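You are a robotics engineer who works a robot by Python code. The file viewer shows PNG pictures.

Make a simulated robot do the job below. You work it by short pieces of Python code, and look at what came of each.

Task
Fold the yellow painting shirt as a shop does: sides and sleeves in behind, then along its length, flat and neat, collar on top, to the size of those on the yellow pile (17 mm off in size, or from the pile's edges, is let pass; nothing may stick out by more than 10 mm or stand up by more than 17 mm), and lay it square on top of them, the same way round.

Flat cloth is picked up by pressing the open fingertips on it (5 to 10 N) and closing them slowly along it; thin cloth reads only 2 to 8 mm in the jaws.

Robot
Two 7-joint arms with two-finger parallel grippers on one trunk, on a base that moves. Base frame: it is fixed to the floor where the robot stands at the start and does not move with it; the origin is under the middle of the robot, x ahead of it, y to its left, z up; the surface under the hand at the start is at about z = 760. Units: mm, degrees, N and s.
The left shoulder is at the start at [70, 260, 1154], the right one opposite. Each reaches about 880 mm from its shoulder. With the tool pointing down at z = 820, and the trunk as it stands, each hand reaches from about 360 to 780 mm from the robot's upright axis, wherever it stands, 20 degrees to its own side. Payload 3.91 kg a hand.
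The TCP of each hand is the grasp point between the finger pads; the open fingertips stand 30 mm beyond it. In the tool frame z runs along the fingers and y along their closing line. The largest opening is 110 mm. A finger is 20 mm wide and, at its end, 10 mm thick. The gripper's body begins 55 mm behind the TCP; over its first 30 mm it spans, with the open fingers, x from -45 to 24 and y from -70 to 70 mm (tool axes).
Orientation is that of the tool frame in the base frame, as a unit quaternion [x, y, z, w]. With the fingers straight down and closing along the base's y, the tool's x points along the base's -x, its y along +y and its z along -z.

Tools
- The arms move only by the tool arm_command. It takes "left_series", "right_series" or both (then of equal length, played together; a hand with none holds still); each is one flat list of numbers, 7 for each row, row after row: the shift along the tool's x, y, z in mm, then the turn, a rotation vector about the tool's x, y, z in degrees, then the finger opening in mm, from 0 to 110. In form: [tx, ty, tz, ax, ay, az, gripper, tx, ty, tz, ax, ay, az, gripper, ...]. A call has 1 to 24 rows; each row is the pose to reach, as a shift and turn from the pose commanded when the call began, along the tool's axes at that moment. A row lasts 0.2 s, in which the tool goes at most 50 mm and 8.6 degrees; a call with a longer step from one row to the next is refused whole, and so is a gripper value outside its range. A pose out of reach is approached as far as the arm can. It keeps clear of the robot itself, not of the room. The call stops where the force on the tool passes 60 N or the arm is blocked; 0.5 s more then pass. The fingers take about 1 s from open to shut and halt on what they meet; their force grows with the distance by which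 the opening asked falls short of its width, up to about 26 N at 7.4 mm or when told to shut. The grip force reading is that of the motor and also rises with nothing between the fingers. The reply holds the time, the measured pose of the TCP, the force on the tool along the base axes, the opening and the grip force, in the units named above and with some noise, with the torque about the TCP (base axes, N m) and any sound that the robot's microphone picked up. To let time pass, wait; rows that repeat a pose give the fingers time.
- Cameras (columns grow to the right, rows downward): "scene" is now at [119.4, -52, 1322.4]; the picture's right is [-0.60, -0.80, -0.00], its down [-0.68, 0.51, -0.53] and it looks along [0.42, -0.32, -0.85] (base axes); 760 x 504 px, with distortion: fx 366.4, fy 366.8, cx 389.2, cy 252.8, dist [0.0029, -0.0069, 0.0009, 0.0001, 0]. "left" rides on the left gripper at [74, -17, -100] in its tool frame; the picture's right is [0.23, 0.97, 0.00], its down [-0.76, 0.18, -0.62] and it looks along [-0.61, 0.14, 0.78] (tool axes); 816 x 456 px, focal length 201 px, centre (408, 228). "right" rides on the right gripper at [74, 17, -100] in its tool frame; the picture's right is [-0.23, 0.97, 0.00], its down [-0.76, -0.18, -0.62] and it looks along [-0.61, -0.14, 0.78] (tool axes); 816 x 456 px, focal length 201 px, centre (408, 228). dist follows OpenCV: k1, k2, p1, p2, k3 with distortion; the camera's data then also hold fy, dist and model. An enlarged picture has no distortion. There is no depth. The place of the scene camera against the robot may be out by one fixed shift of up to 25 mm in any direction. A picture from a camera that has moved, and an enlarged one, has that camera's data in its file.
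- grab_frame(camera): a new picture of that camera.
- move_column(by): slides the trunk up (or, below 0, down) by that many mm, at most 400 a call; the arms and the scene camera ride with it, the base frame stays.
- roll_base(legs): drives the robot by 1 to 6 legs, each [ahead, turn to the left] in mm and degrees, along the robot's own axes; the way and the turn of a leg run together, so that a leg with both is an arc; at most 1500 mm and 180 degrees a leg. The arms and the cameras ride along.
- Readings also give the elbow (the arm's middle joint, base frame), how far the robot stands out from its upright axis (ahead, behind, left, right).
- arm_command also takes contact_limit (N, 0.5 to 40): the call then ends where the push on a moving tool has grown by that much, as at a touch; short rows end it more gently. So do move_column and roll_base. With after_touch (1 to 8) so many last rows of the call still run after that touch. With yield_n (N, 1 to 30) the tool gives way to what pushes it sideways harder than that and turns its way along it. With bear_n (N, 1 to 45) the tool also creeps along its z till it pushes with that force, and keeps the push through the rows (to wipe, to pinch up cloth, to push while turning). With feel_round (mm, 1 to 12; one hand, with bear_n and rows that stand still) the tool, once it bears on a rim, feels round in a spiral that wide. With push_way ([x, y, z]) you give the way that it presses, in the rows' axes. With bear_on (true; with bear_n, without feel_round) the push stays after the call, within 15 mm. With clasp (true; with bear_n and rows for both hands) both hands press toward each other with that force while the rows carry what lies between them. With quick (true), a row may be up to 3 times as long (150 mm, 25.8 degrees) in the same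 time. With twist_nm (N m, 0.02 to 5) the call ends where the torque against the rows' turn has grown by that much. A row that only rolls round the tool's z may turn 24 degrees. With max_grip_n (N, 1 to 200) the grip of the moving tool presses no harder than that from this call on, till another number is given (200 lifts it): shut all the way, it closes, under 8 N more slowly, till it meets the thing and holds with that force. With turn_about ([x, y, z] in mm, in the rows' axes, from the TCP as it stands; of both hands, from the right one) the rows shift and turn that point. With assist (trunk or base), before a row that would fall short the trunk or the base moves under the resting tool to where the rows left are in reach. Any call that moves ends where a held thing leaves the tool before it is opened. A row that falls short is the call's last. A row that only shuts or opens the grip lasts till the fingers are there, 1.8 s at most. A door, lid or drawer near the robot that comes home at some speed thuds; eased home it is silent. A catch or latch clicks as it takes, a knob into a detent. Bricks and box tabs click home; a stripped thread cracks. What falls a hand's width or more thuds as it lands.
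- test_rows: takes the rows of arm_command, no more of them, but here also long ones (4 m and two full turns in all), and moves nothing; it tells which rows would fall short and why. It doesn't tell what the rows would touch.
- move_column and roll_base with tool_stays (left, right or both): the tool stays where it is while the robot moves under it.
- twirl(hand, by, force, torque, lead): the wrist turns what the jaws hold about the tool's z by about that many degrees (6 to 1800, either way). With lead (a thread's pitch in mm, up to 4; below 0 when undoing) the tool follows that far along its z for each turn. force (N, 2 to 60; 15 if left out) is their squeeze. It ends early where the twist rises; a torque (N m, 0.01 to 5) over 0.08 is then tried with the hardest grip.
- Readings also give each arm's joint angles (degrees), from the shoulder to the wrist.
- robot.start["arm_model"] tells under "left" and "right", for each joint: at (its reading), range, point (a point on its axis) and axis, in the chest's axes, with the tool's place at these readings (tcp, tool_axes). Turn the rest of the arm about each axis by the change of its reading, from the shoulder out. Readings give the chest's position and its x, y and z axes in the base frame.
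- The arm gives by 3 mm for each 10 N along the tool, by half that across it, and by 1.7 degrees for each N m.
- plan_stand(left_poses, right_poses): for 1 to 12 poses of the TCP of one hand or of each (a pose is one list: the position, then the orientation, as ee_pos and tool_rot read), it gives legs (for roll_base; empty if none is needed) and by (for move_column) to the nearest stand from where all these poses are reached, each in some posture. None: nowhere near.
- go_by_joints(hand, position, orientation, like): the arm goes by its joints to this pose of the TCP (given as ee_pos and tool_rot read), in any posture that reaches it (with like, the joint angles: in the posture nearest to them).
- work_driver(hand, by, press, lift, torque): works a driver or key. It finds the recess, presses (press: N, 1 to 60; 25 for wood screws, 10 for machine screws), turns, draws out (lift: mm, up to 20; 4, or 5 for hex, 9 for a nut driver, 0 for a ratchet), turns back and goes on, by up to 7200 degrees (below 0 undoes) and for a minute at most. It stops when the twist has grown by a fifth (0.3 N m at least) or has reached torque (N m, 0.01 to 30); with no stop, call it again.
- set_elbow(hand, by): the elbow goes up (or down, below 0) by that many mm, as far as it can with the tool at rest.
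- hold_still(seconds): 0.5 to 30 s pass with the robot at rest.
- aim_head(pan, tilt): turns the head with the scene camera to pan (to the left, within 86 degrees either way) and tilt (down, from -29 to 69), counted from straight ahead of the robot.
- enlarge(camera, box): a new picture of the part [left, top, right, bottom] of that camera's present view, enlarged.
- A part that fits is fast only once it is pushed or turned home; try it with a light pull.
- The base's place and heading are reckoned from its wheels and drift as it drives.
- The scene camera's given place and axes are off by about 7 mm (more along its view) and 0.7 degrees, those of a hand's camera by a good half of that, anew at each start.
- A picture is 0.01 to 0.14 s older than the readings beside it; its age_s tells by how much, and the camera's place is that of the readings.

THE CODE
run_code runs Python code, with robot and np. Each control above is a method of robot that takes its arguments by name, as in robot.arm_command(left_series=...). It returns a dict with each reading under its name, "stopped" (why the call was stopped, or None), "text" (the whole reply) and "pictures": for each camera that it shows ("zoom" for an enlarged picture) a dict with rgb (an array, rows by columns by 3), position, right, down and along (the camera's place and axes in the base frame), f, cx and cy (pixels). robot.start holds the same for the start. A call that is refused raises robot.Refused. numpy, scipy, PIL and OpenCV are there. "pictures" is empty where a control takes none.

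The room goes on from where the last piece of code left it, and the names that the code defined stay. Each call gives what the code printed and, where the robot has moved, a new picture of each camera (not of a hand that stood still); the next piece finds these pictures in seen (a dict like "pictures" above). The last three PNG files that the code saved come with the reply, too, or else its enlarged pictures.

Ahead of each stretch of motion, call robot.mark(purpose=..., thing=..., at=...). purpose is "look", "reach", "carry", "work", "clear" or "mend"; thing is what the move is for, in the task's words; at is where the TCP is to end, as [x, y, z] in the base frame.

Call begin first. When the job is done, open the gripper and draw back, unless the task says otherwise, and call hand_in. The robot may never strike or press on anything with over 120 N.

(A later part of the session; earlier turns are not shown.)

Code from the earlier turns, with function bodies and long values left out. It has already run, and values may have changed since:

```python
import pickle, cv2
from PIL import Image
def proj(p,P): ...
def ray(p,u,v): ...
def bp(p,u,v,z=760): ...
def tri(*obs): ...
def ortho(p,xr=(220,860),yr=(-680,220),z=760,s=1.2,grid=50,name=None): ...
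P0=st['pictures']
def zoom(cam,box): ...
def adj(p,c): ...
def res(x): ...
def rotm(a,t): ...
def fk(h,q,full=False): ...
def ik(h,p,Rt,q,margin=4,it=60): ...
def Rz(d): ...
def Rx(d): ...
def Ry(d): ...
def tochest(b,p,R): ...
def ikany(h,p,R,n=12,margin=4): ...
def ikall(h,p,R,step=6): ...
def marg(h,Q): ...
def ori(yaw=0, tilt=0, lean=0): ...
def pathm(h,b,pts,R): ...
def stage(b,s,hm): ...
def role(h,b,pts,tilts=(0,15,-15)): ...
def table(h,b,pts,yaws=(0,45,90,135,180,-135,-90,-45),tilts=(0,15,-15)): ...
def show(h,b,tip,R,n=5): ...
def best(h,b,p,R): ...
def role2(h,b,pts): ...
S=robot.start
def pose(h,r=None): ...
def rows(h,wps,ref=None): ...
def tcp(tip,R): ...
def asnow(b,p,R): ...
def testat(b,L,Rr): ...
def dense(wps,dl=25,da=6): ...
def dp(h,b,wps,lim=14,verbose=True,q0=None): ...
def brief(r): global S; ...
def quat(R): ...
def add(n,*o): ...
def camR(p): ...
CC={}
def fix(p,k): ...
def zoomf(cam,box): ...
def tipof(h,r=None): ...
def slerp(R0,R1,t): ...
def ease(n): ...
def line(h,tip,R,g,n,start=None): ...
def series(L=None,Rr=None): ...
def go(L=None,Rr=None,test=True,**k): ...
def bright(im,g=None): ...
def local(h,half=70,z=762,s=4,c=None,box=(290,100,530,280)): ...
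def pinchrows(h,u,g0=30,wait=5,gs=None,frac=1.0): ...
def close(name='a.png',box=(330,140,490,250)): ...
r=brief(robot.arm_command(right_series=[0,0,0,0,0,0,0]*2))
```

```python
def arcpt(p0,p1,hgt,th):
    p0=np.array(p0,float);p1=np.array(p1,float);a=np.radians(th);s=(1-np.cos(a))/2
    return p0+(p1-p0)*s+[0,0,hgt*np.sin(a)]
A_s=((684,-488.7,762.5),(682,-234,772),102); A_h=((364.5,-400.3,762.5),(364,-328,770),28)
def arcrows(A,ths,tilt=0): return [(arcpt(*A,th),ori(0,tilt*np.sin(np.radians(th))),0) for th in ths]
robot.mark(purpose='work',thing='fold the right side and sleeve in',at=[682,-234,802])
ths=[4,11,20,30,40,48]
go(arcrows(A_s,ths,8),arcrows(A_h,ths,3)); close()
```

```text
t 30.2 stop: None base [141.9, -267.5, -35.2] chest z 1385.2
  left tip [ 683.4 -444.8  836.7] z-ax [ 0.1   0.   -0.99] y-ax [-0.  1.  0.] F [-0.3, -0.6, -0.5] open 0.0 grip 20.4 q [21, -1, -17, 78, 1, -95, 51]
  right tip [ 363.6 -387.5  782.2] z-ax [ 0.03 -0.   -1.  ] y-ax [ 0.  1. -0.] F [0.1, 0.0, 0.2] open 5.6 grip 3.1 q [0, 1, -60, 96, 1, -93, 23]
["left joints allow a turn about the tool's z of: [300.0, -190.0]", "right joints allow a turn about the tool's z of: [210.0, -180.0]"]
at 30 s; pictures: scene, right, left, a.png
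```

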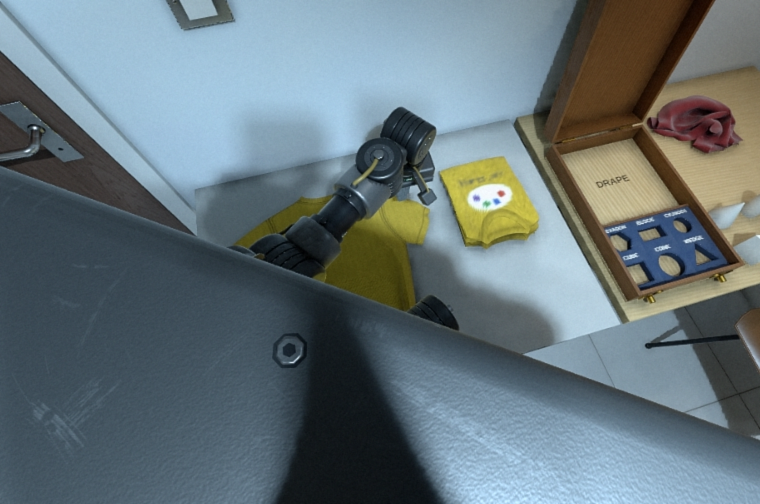

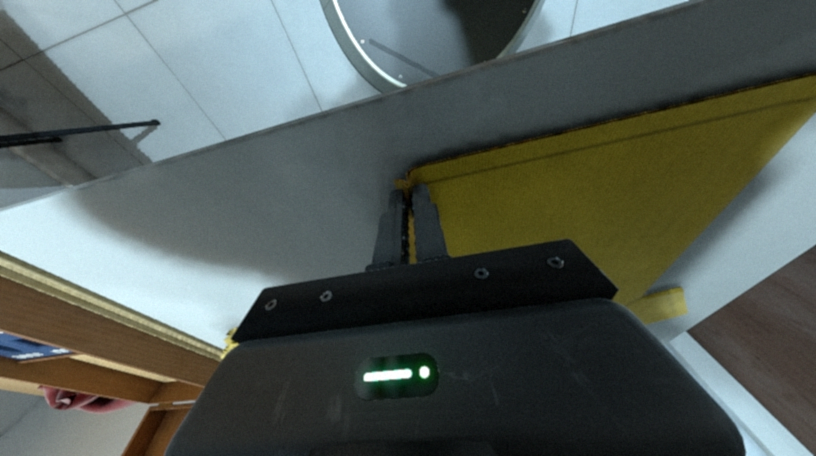

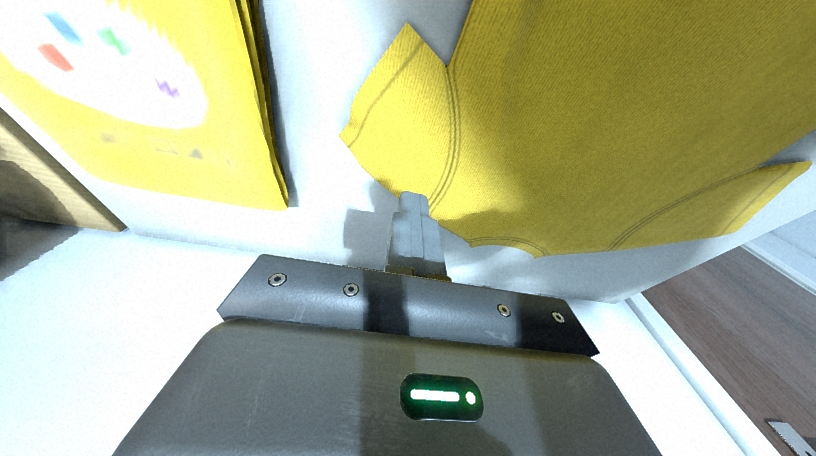

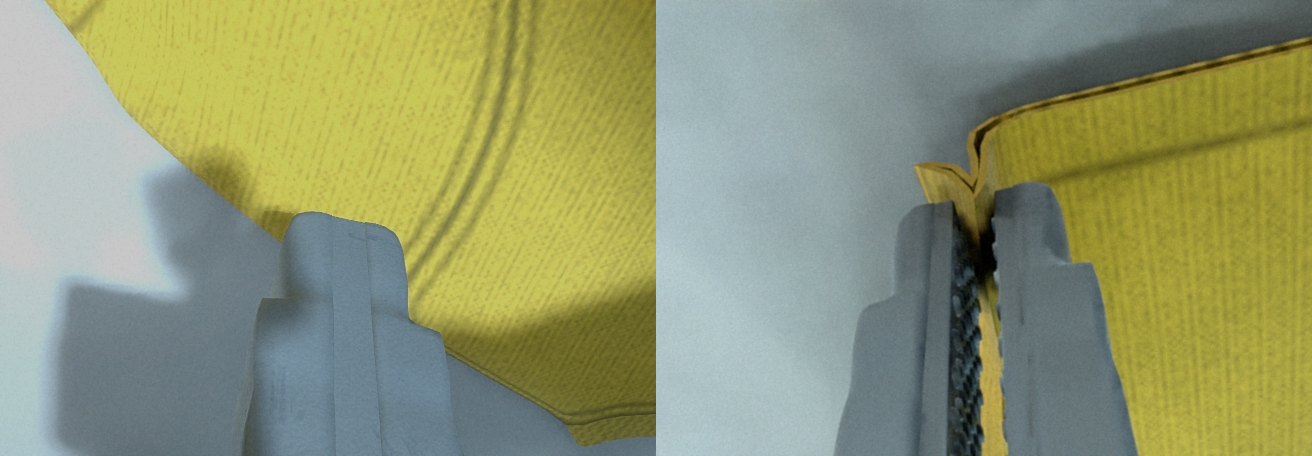

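```python
p=zoomf('left',[280,0,560,230])
ortho(p,xr=(570,800),yr=(-570,-330),z=763,s=3.5,grid=20,name='a.png')
q=zoom('scene',[370,180,450,260])
```

```text
at 30 s; pictures: a.png
```

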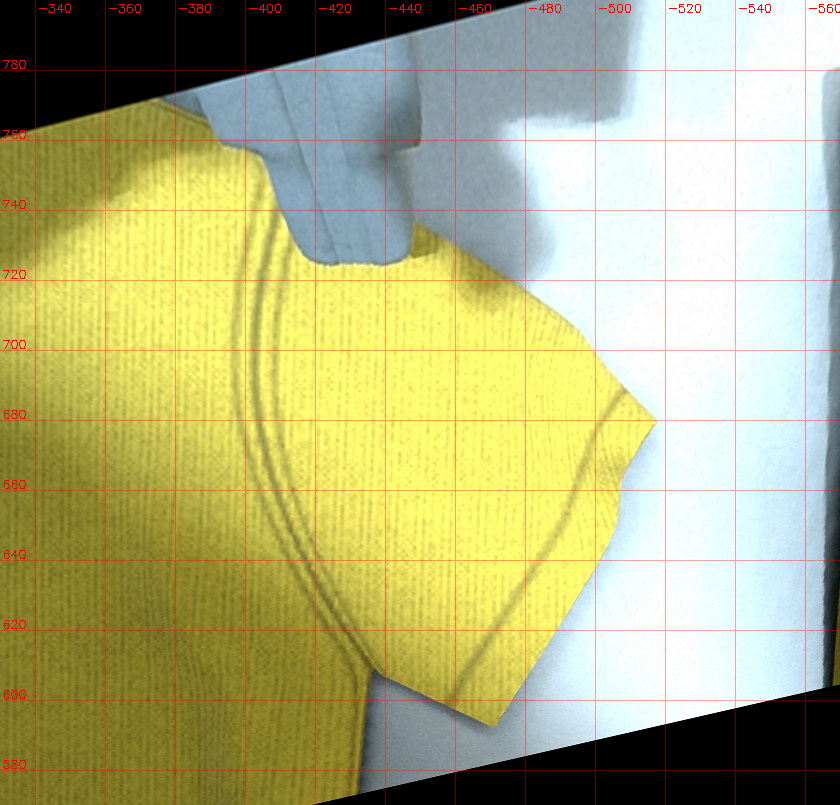

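```python
robot.mark(purpose='mend',thing='pinch the right sleeve again',at=[677,-481,793])
a=line('left',(677,-481,785),ori(),34,4); a+=line('left',(677,-481,764.5),ori(),34,2,start=a[-1])
go(a,None)
go(pinchrows('left',(0,1,0),g0=34,wait=4),None,test=False,bear_n=7); close()
```

```text
t 31.8 stop: None base [141.9, -267.5, -35.2] chest z 1385.2
  left tip [ 677.3 -480.7  764.3] z-ax [-0.01  0.   -1.  ] y-ax [0. 1. 0.] F [-0.3, 0.0, 0.1] open 33.8 grip 0.1 q [28, -7, -12, 51, 0, -80, 49]
  right tip [ 363.7 -387.6  781.9] z-ax [ 0.03 -0.   -1.  ] y-ax [0. 1. 0.] F [0.2, 0.2, -0.1] open 5.6 grip 3.1 q [0, 1, -59, 96, 1, -93, 23]
["left joints allow a turn about the tool's z of: [360.0, -60.0]"]
t 34.9 stop: None base [141.9, -267.5, -35.3] chest z 1385.2
  left tip [ 677.1 -467.7  762.6] z-ax [-0.   -0.01 -1.  ] y-ax [ 0.01  1.   -0.01] F [0.2, -1.8, 5.9] open 4.6 grip 3.2 q [26, -6, -12, 55, 0, -81, 48]
  right tip [ 363.1 -387.6  782. ] z-ax [ 0.03 -0.   -1.  ] y-ax [0. 1. 0.] F [0.2, 0.1, -0.1] open 5.6 grip 3.3 q [0, 1, -59, 96, 1, -93, 23]
["left joints allow a turn about the tool's z of: [360.0, -60.0]"]
at 35 s; pictures: scene, left, a.png
```

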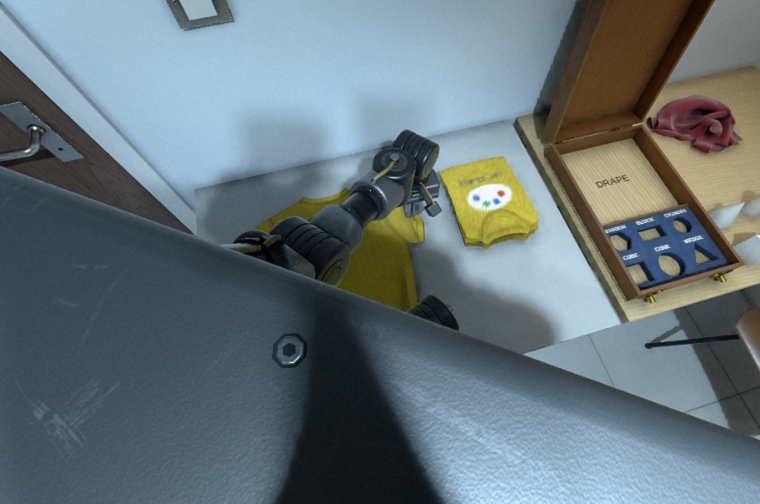

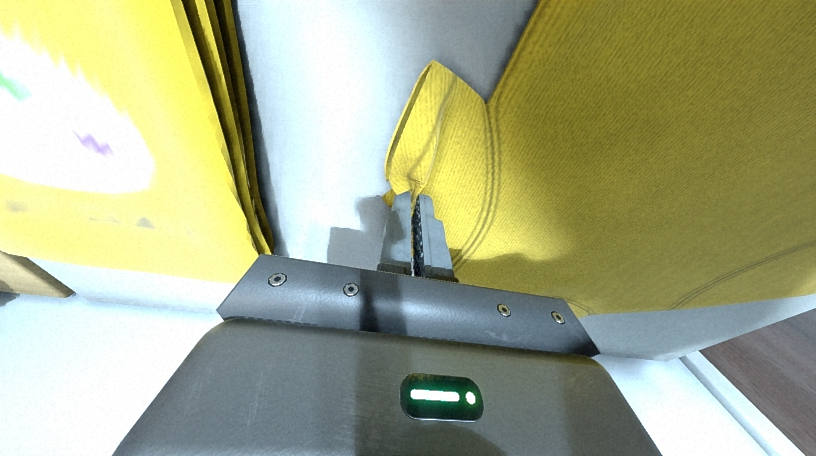

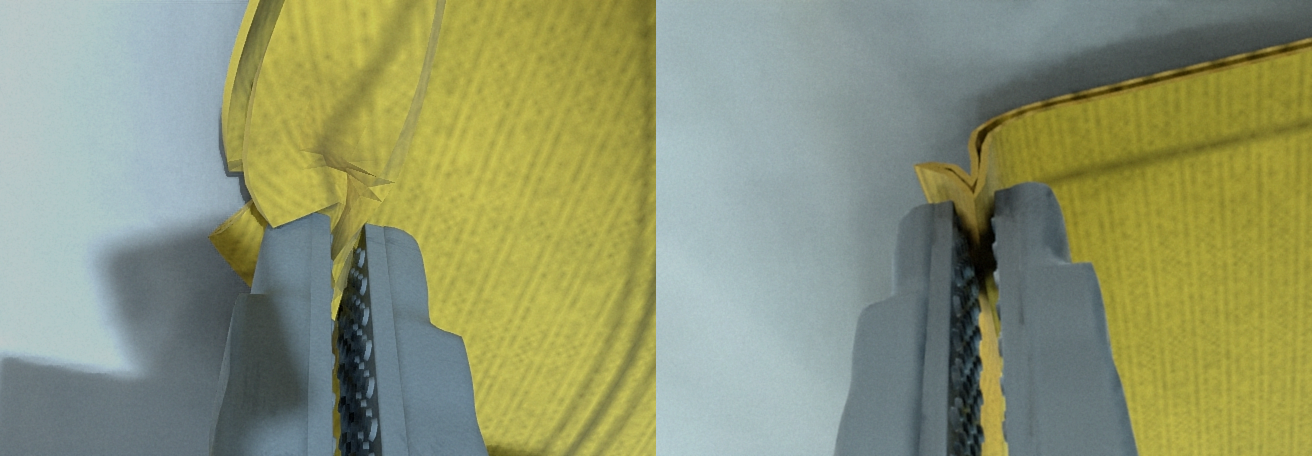

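```python
A_s=((677,-467.7,762.5),(676,-256.5,772),86)
robot.mark(purpose='work',thing='fold the right side and sleeve in',at=[676,-256,802])
ths=[4,11,20,30,40,50,61,72,83,94,105,116,127,137,146,153,158]
go(arcrows(A_s,ths,6),arcrows(A_h,[max(48,t) for t in ths],3)); close()
```

```text
t 38.9 stop: None base [141.9, -267.5, -35.2] chest z 1385.2
  left tip [ 675.3 -262.5  801.5] z-ax [ 0.04  0.01 -1.  ] y-ax [-0.    1.    0.01] F [-0.1, -0.2, 0.0] open 4.6 grip 3.3 q [3, 2, 6, 95, 0, -96, 30]
  right tip [ 365.  -330.7  780.4] z-ax [ 0.02 -0.   -1.  ] y-ax [ 0.  1. -0.] F [-0.2, 0.4, -0.2] open 5.6 grip 3.1 q [2, -3, -68, 91, 3, -93, 30]
["left joints allow a turn about the tool's z of: [260.0, -200.0]", "right joints allow a turn about the tool's z of: [120.0, -130.0]"]
at 39 s; pictures: scene, right, left, a.png
```

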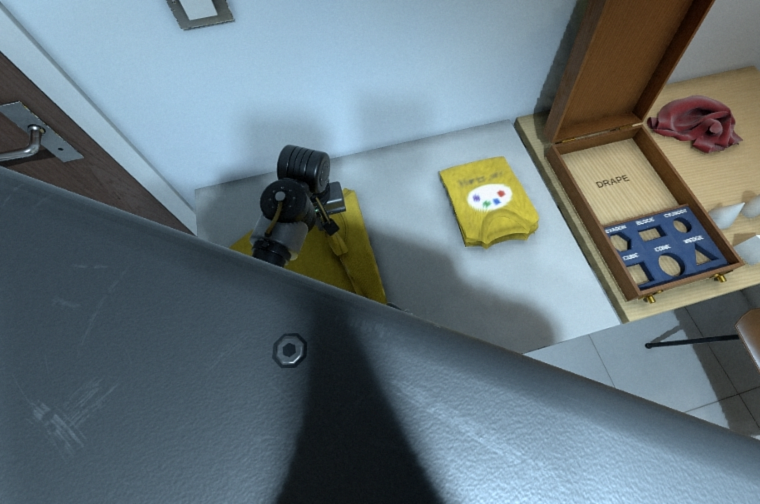

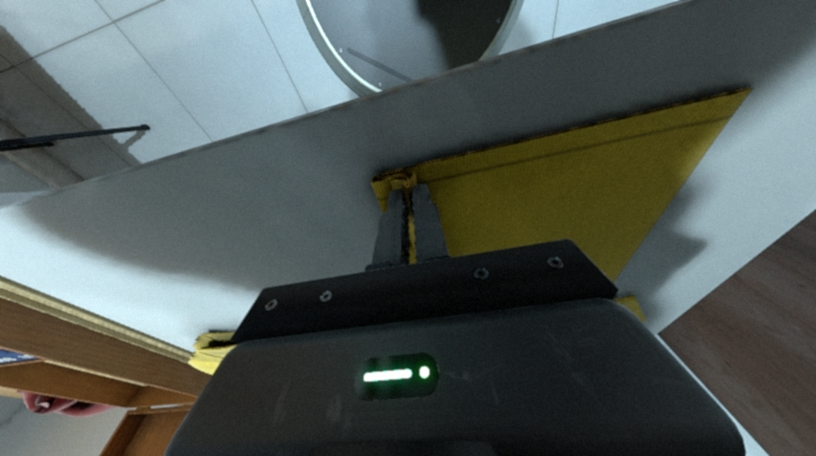

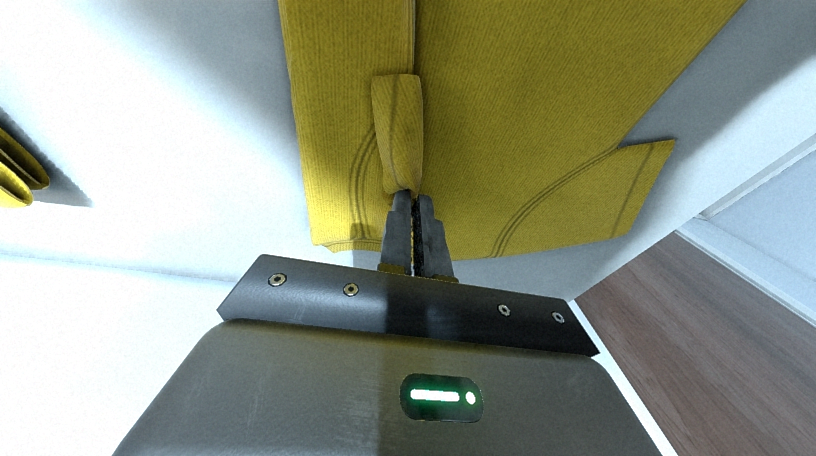

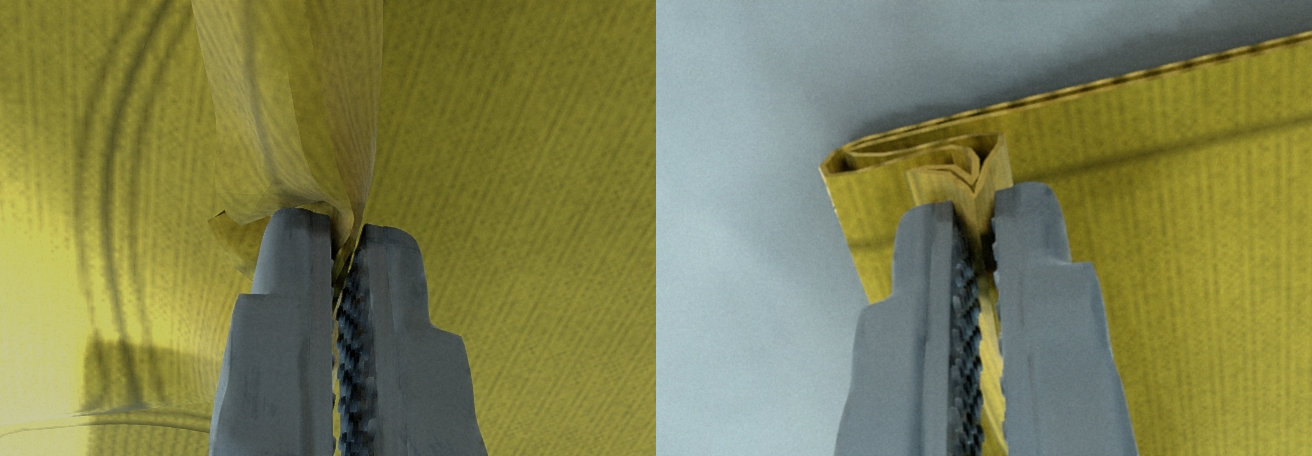

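```python
def views(name='a.png',xr=(320,830),yr=(-480,20),z=764,s=1.5,cams=('left','right'),grid=20):
    ims=[]
    for h in cams:
        p=fix(robot.grab_frame(camera=h)['pictures'][h],h)
        ims.append(bright(ortho(p,xr=xr,yr=yr,z=z,s=s,grid=grid)))
    Image.fromarray(np.hstack(ims)).save(name)
p=zoomf('left',[230,0,690,260]); ortho(p,xr=(560,830),yr=(-400,0),z=764,s=2.6,grid=20,name='a.png')
p=zoomf('right',[340,130,500,230]); Image.fromarray(bright(ortho(p,xr=(320,440),yr=(-400,-240),z=764,s=5,grid=20))).save('b.png')
p=zoomf('scene',[270,170,430,320]); Image.fromarray(bright(ortho(p,xr=(320,830),yr=(-480,-150),z=764,s=1.6,grid=20))).save('c.png')
```

```text
at 39 s; pictures: a.png, b.png, c.png
```

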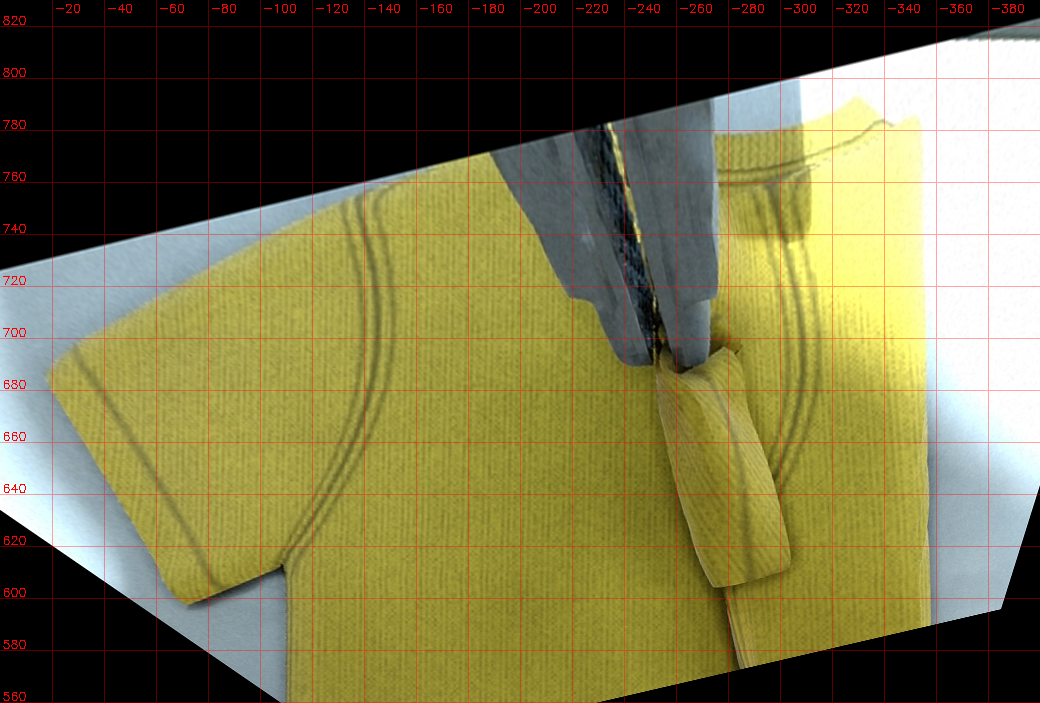

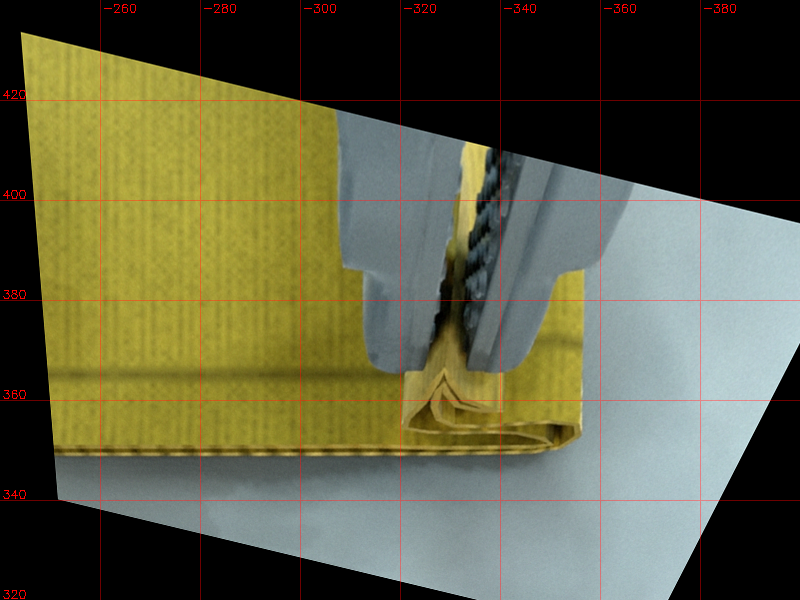

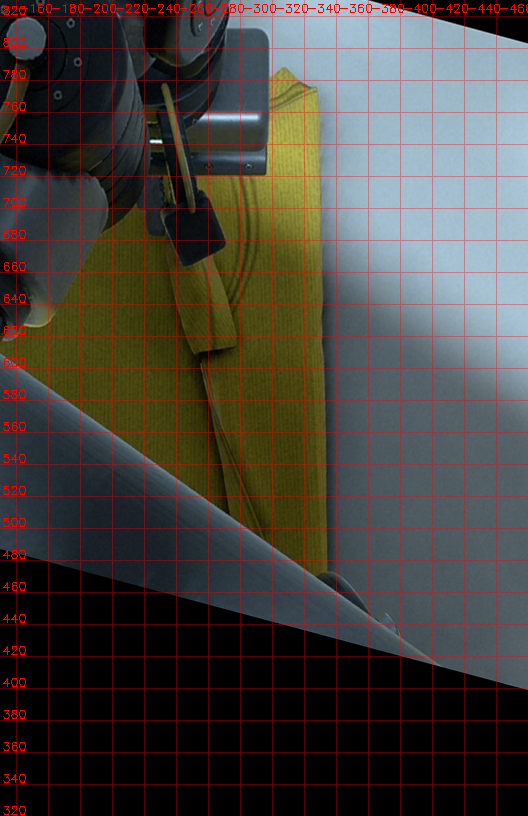

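```python
ims=[]
for h in('left','right'):
    p=zoomf(h,[350,160,470,240]); im=bright(p['rgb']).copy(); t=tipof(h);R=pose(h)[1];g=S[h+'_opening']
    for sg in(1,-1):
        for (a,b_,c) in((10,0,0),(10,10,0),(-10,0,0),(10,0,-30)):
            u=proj(p,t+R[:,0]*a+R[:,1]*sg*(g/2+b_)+R[:,2]*c)[0]; cv2.circle(im,(int(u[0]),int(u[1])),3,(255,0,0),-1)
    ims.append(im[:,100:-100])
Image.fromarray(np.hstack(ims)).save('a.png')
p=fix(robot.grab_frame(camera='right')['pictures']['right'],'right'); print('hemL',bp(p,751,88,762.5))
p=zoomf('scene',[180,100,640,400]); Image.fromarray(bright(ortho(p,xr=(280,900),yr=(-850,60),z=762,s=1.2,grid=50))).save('b.png')
p=zoomf('scene',[430,145,550,255]); Image.fromarray(bright(ortho(p,xr=(500,830),yr=(-820,-520),z=792,s=2,grid=20))).save('c.png')
```

```text
hemL [ 350.5861756  -107.35629432  762.5       ]
at 39 s; pictures: a.png, b.png, c.png
```

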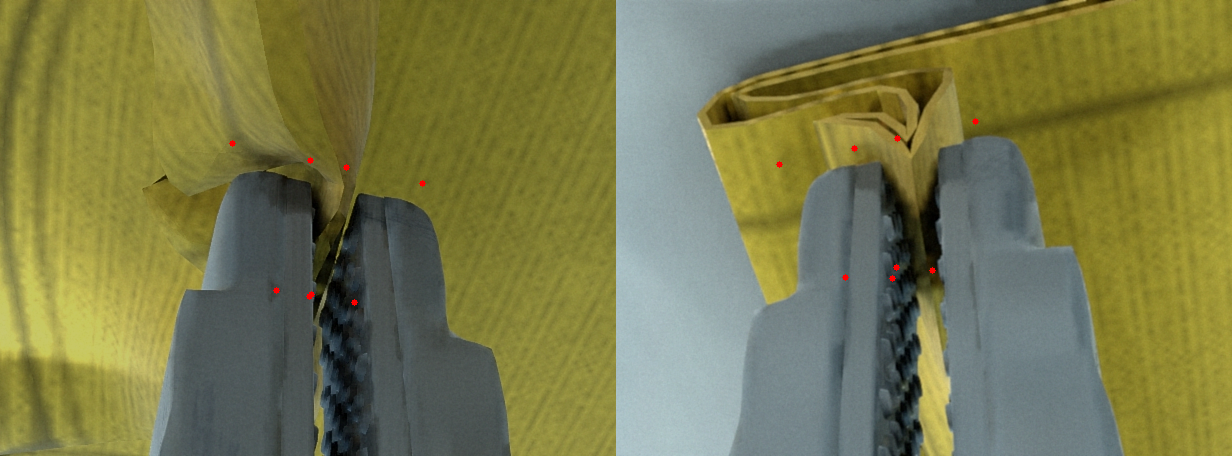

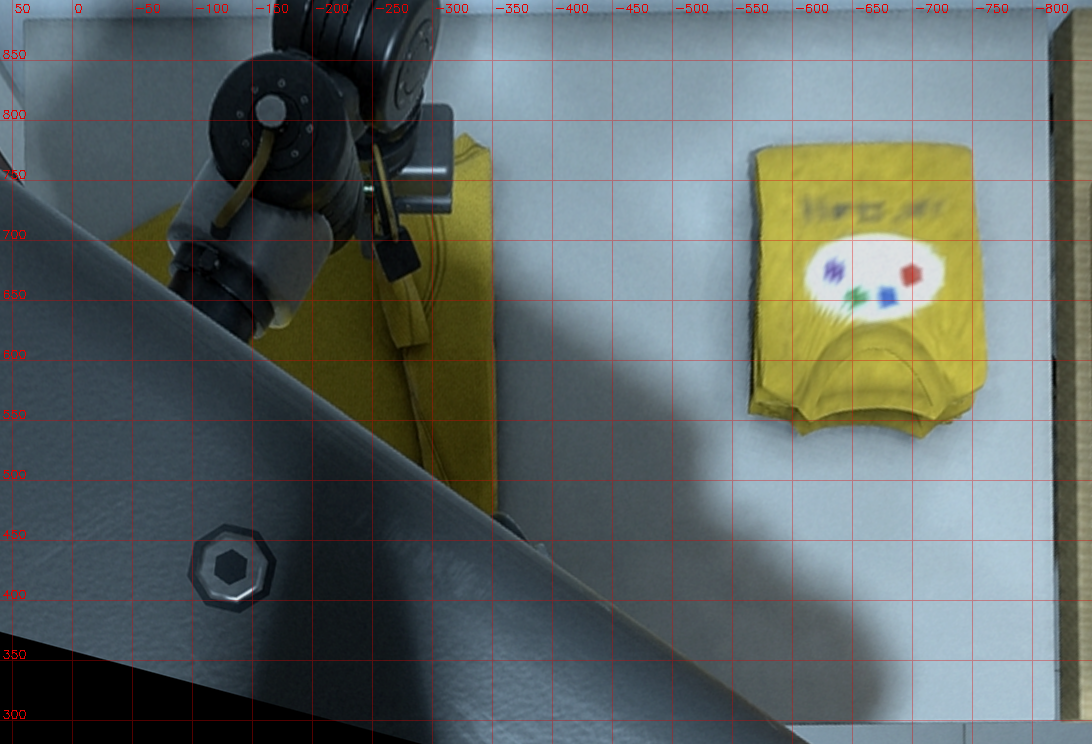

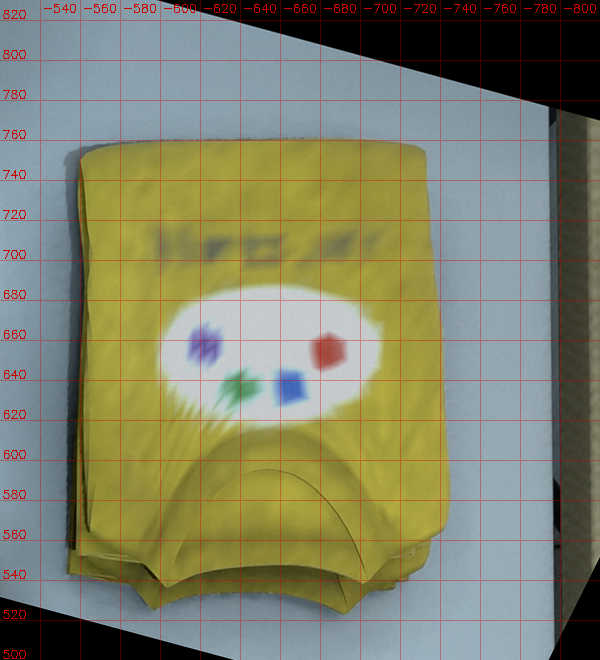

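```python
from scipy.interpolate import CubicSpline
def spline(pts,n,w=None):
    pts=np.array(pts,float); d=np.r_[0,np.cumsum(np.linalg.norm(np.diff(pts,axis=0),axis=1))] if w is None else np.array(w,float)
    cs=CubicSpline(d/d[-1],pts,bc_type='natural'); return [cs(s) for s in ease(n)]
def at(h,pts,n,R,g): 
    return [(p,R,g) for p in spline([tipof(h)]+pts,n)]
robot.mark(purpose='mend',thing='lay the right side fold 10 mm farther out',at=[675,-280,803])
a=[(p,ori(0,5),0) for p in spline([tipof('left'),(676,-290,834),(677,-330,853),(677,-376,846)],7)]
a+=[(p,ori(0,3),0) for p in spline([(677,-376,846),(677,-340,843),(676,-308,817),(676,-289,794),(675,-280,776)],9)]
c=[(p,ori(0,2),0) for p in spline([tipof('right'),(365,-343,789),(365,-358,791),(365,-374,785)],7)]
c+=[(p,ori(0,1),0) for p in spline([(365,-374,785),(365,-360,788),(364,-348,783),(364,-341,774)],9)]
go(a,c); close('c.png')
p=zoomf('left',[230,0,720,270]); ortho(p,xr=(560,830),yr=(-400,0),z=764,s=2.6,grid=20,name='a.png')
p=zoomf('right',[340,130,500,230]); Image.fromarray(bright(ortho(p,xr=(320,440),yr=(-400,-240),z=764,s=5,grid=20))).save('b.png')
```

```text
t 42.9 stop: None base [141.9, -267.5, -35.2] chest z 1385.2
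  left tip [ 674.6 -279.6  776.6] z-ax [ 0.05 -0.   -1.  ] y-ax [-0.  1. -0.] F [0.1, -0.1, 0.4] open 4.6 grip 2.4 q [4, 2, 3, 90, 1, -91, 32]
  right tip [ 363.4 -340.7  773.8] z-ax [ 0.02  0.   -1.  ] y-ax [-0.01  1.    0.  ] F [0.1, 0.0, 0.5] open 5.6 grip 2.7 q [2, -2, -66, 90, 2, -92, 28]
["left joints allow a turn about the tool's z of: [280.0, -220.0]", "right joints allow a turn about the tool's z of: [120.0, -140.0]"]
at 43 s; pictures: scene, right, left, c.png, a.png, b.png
```

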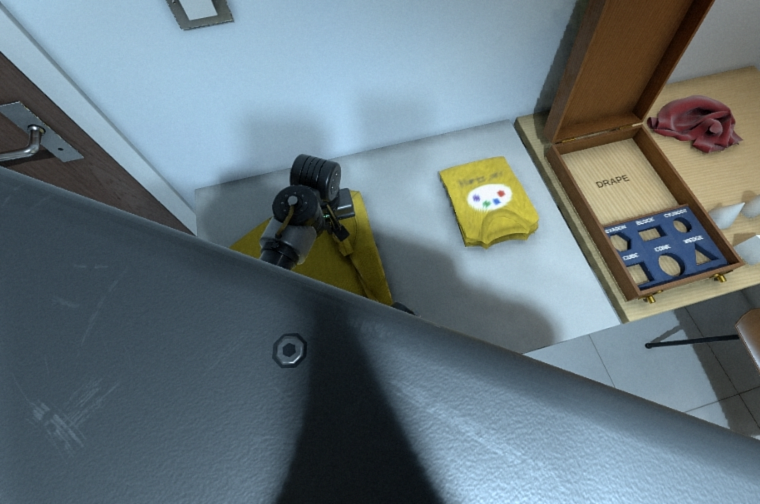

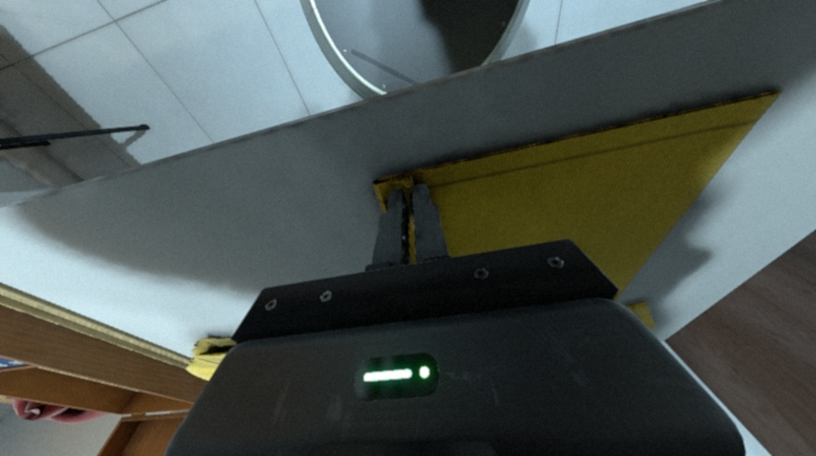

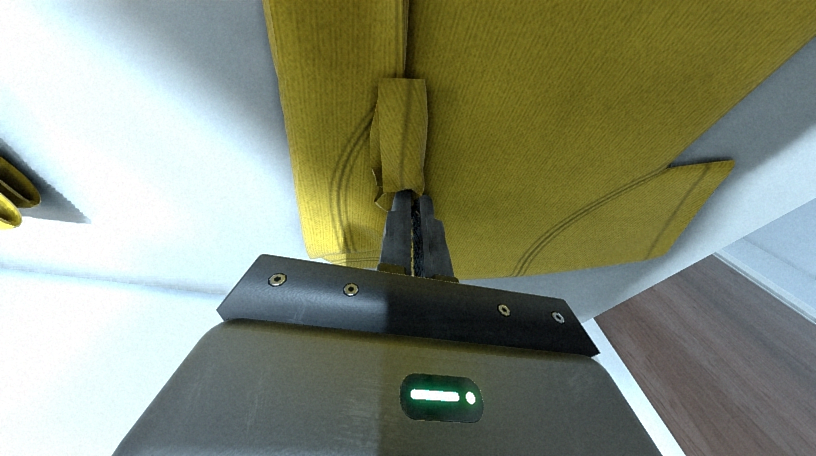

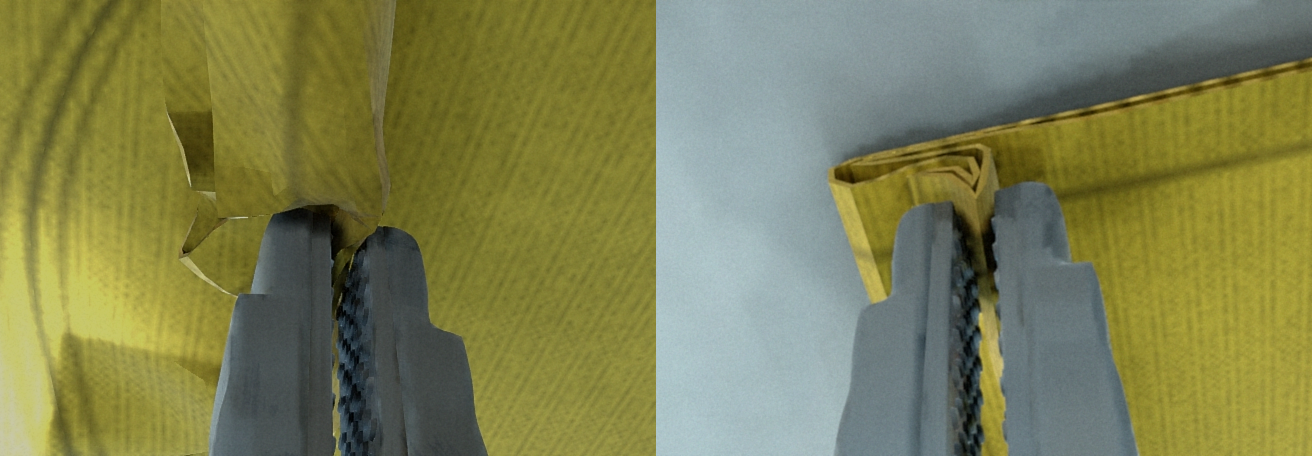

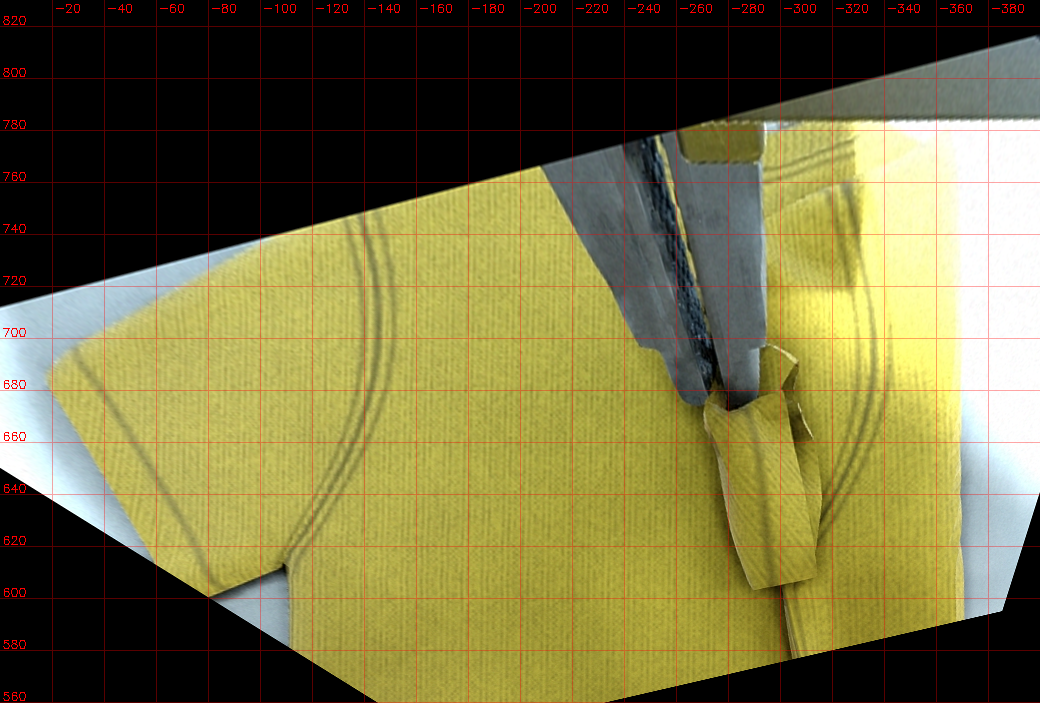

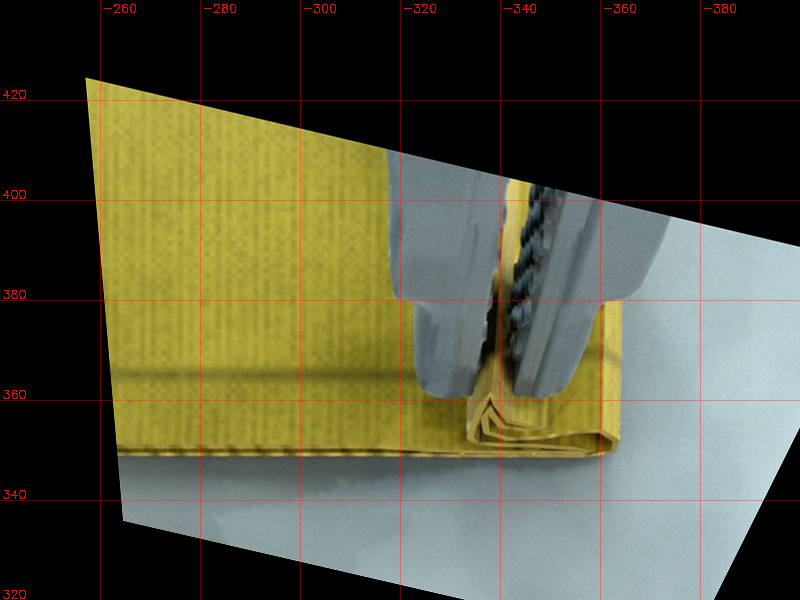

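```python
robot.mark(purpose='work',thing='smooth the right flap and sleeve',at=[675,-245,801])
def sweep(x,yt0,sg,steps,R):
    return [((x,yt0+sg*(d+g/2),z),R,g) for d,g,z in steps]
st_=[(0,12,772),(1,20,771),(4,28,770.5),(10,36,770.5),(16,40,770.5)]
go(sweep(674,-282,1,[(d,g,z+0.5) for d,g,z in st_],ori(0,2)),sweep(363.5,-343.5,1,st_,ori(0,1))); close('c.png',box=(320,110,520,250))
```

```text
t 44.6 stop: None base [141.9, -267.5, -35.2] chest z 1385.2
  left tip [ 674.2 -246.1  770.6] z-ax [ 0.03  0.   -1.  ] y-ax [-0.  1. -0.] F [-0.4, -0.3, 0.5] open 39.8 grip 0.1 q [2, 1, 9, 91, -1, -91, 27]
  right tip [ 363.9 -307.4  769.9] z-ax [ 0.02 -0.   -1.  ] y-ax [ 0.  1. -0.] F [0.3, -0.1, 0.2] open 39.8 grip 0.1 q [2, -5, -71, 86, 4, -91, 32]
["left joints allow a turn about the tool's z of: [270.0, -220.0]", "right joints allow a turn about the tool's z of: [70.0, -100.0]"]
at 45 s; pictures: scene, right, left, c.png
```

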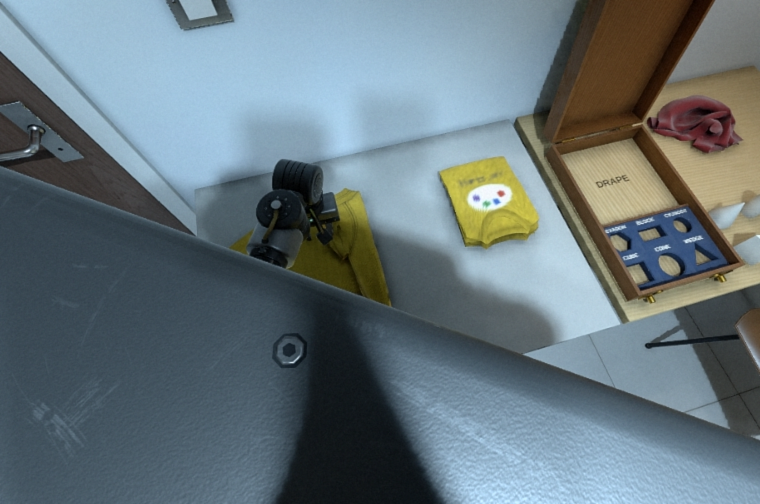

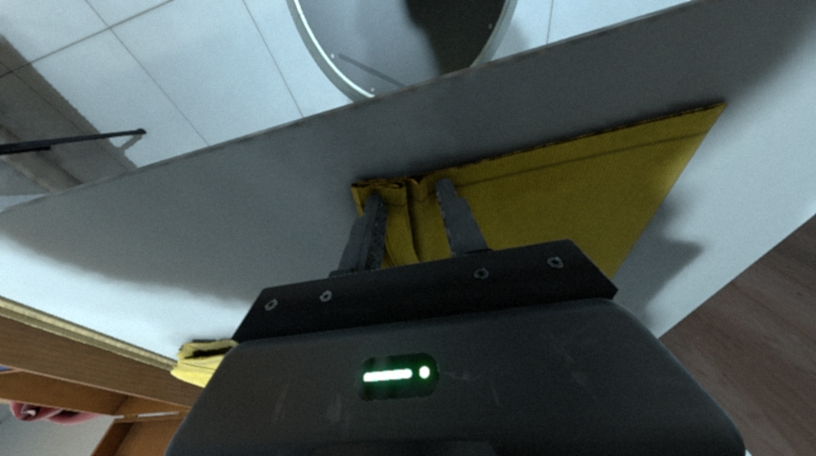

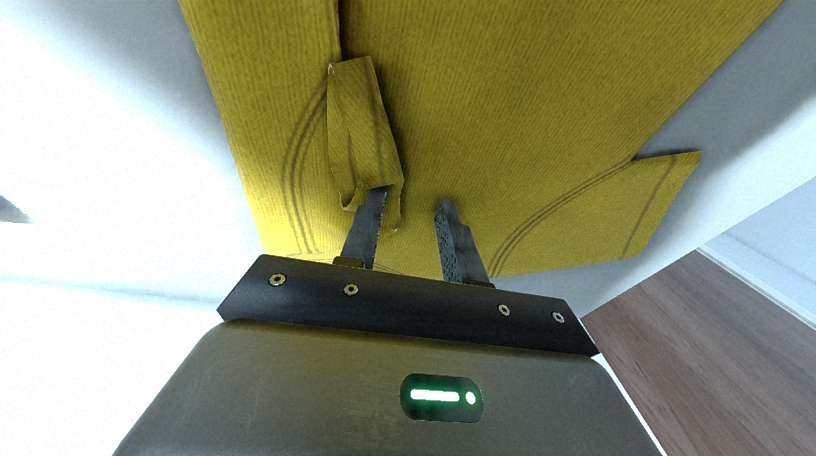

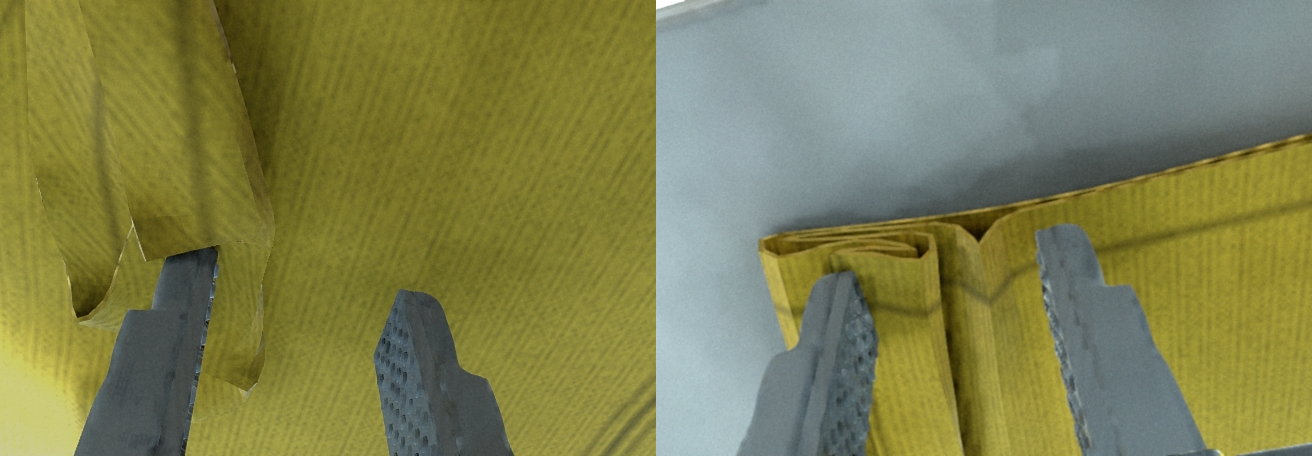

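```python
p=zoomf('left',[170,0,720,290]); ortho(p,xr=(560,830),yr=(-400,0),z=764,s=2.6,grid=20,name='a.png')
p=zoomf('right',[335,150,465,240]); Image.fromarray(bright(p['rgb'])).save('c.png'); Image.fromarray(bright(ortho(p,xr=(320,440),yr=(-400,-240),z=764,s=5,grid=20))).save('b.png')
p=fix(robot.grab_frame(camera='right')['pictures']['right'],'right'); print('hemL',bp(p,726,101,762.5))
```

```text
hemL [ 349.43194762 -108.51217797  762.5       ]
at 45 s; pictures: a.png, c.png, b.png
```

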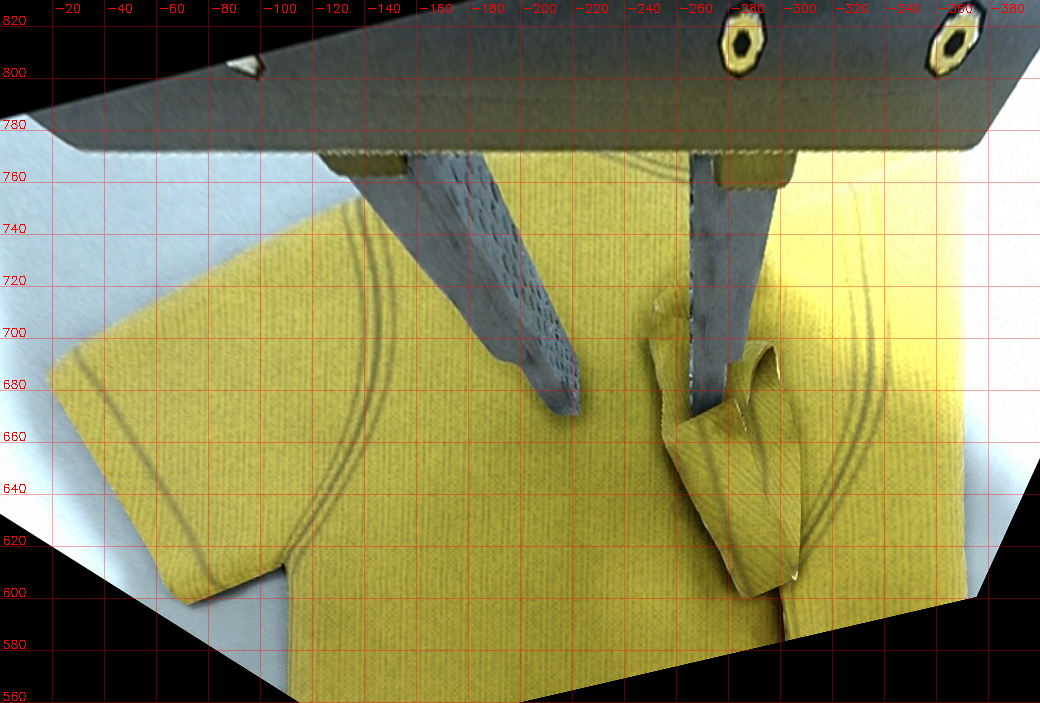

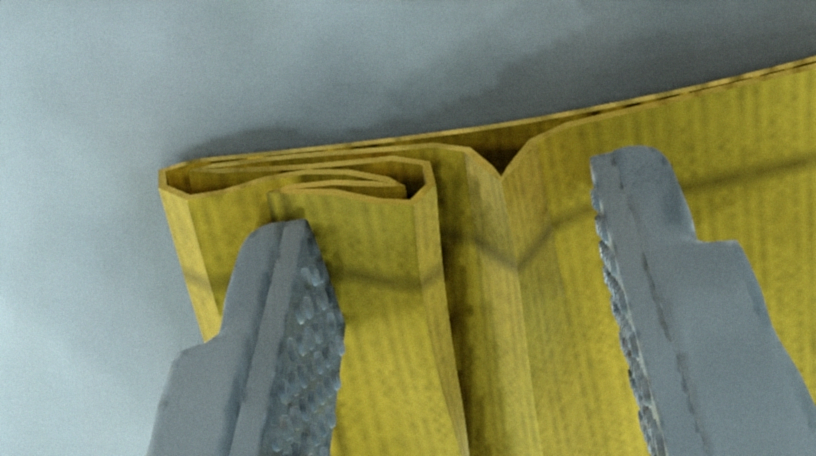

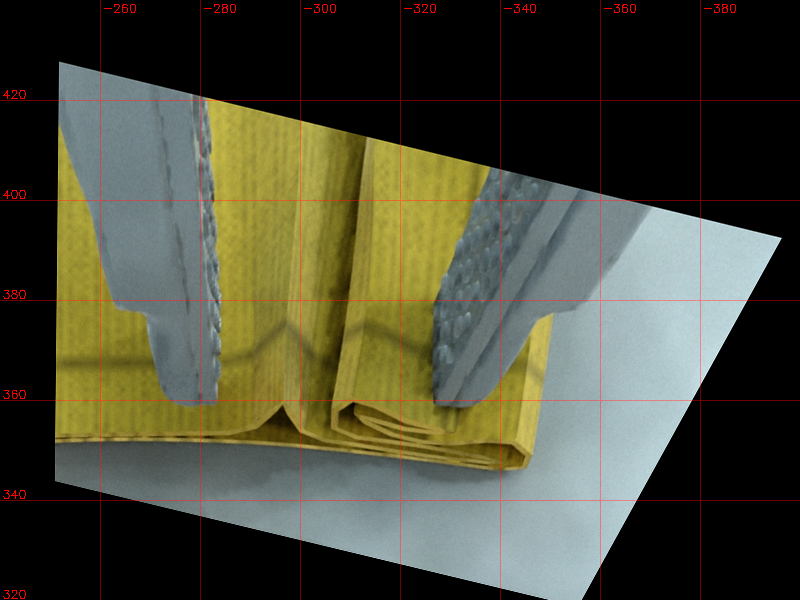

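```python
# lateral correction of the hand cameras, from where the fingers appear
for h,d in(('left',-2.3),('right',-3.5)):
    CC[h][:3]+=camR(P0[h]).T@np.array([0,d,0])
robot.mark(purpose='mend',thing='draw the hem corner back to the fold line',at=[365,-326,800])
go(None,[((363.8+0.3*k,-307.4-d,769.3),ori(0,1),40) for k,d in enumerate((1,5,10,15,18.5))])
p=zoomf('right',[335,150,465,240]); Image.fromarray(bright(p['rgb'])).save('c.png'); Image.fromarray(bright(ortho(p,xr=(320,440),yr=(-400,-240),z=766,s=5,grid=20))).save('b.png')
```

```text
t 46.1 stop: None base [141.9, -267.5, -35.2] chest z 1385.2
  left tip [ 674.3 -245.6  770.6] z-ax [ 0.03  0.   -1.  ] y-ax [-0.  1.  0.] F [-0.2, -0.3, 0.2] open 39.8 grip 0.2 q [2, 1, 9, 91, -1, -91, 27]
  right tip [ 364.8 -325.5  770. ] z-ax [ 0.02 -0.   -1.  ] y-ax [ 0.  1. -0.] F [0.1, 0.5, 0.4] open 39.8 grip 0.0 q [2, -4, -68, 88, 3, -91, 30]
["right joints allow a turn about the tool's z of: [100.0, -130.0]"]
at 46 s; pictures: scene, right, c.png, b.png
```

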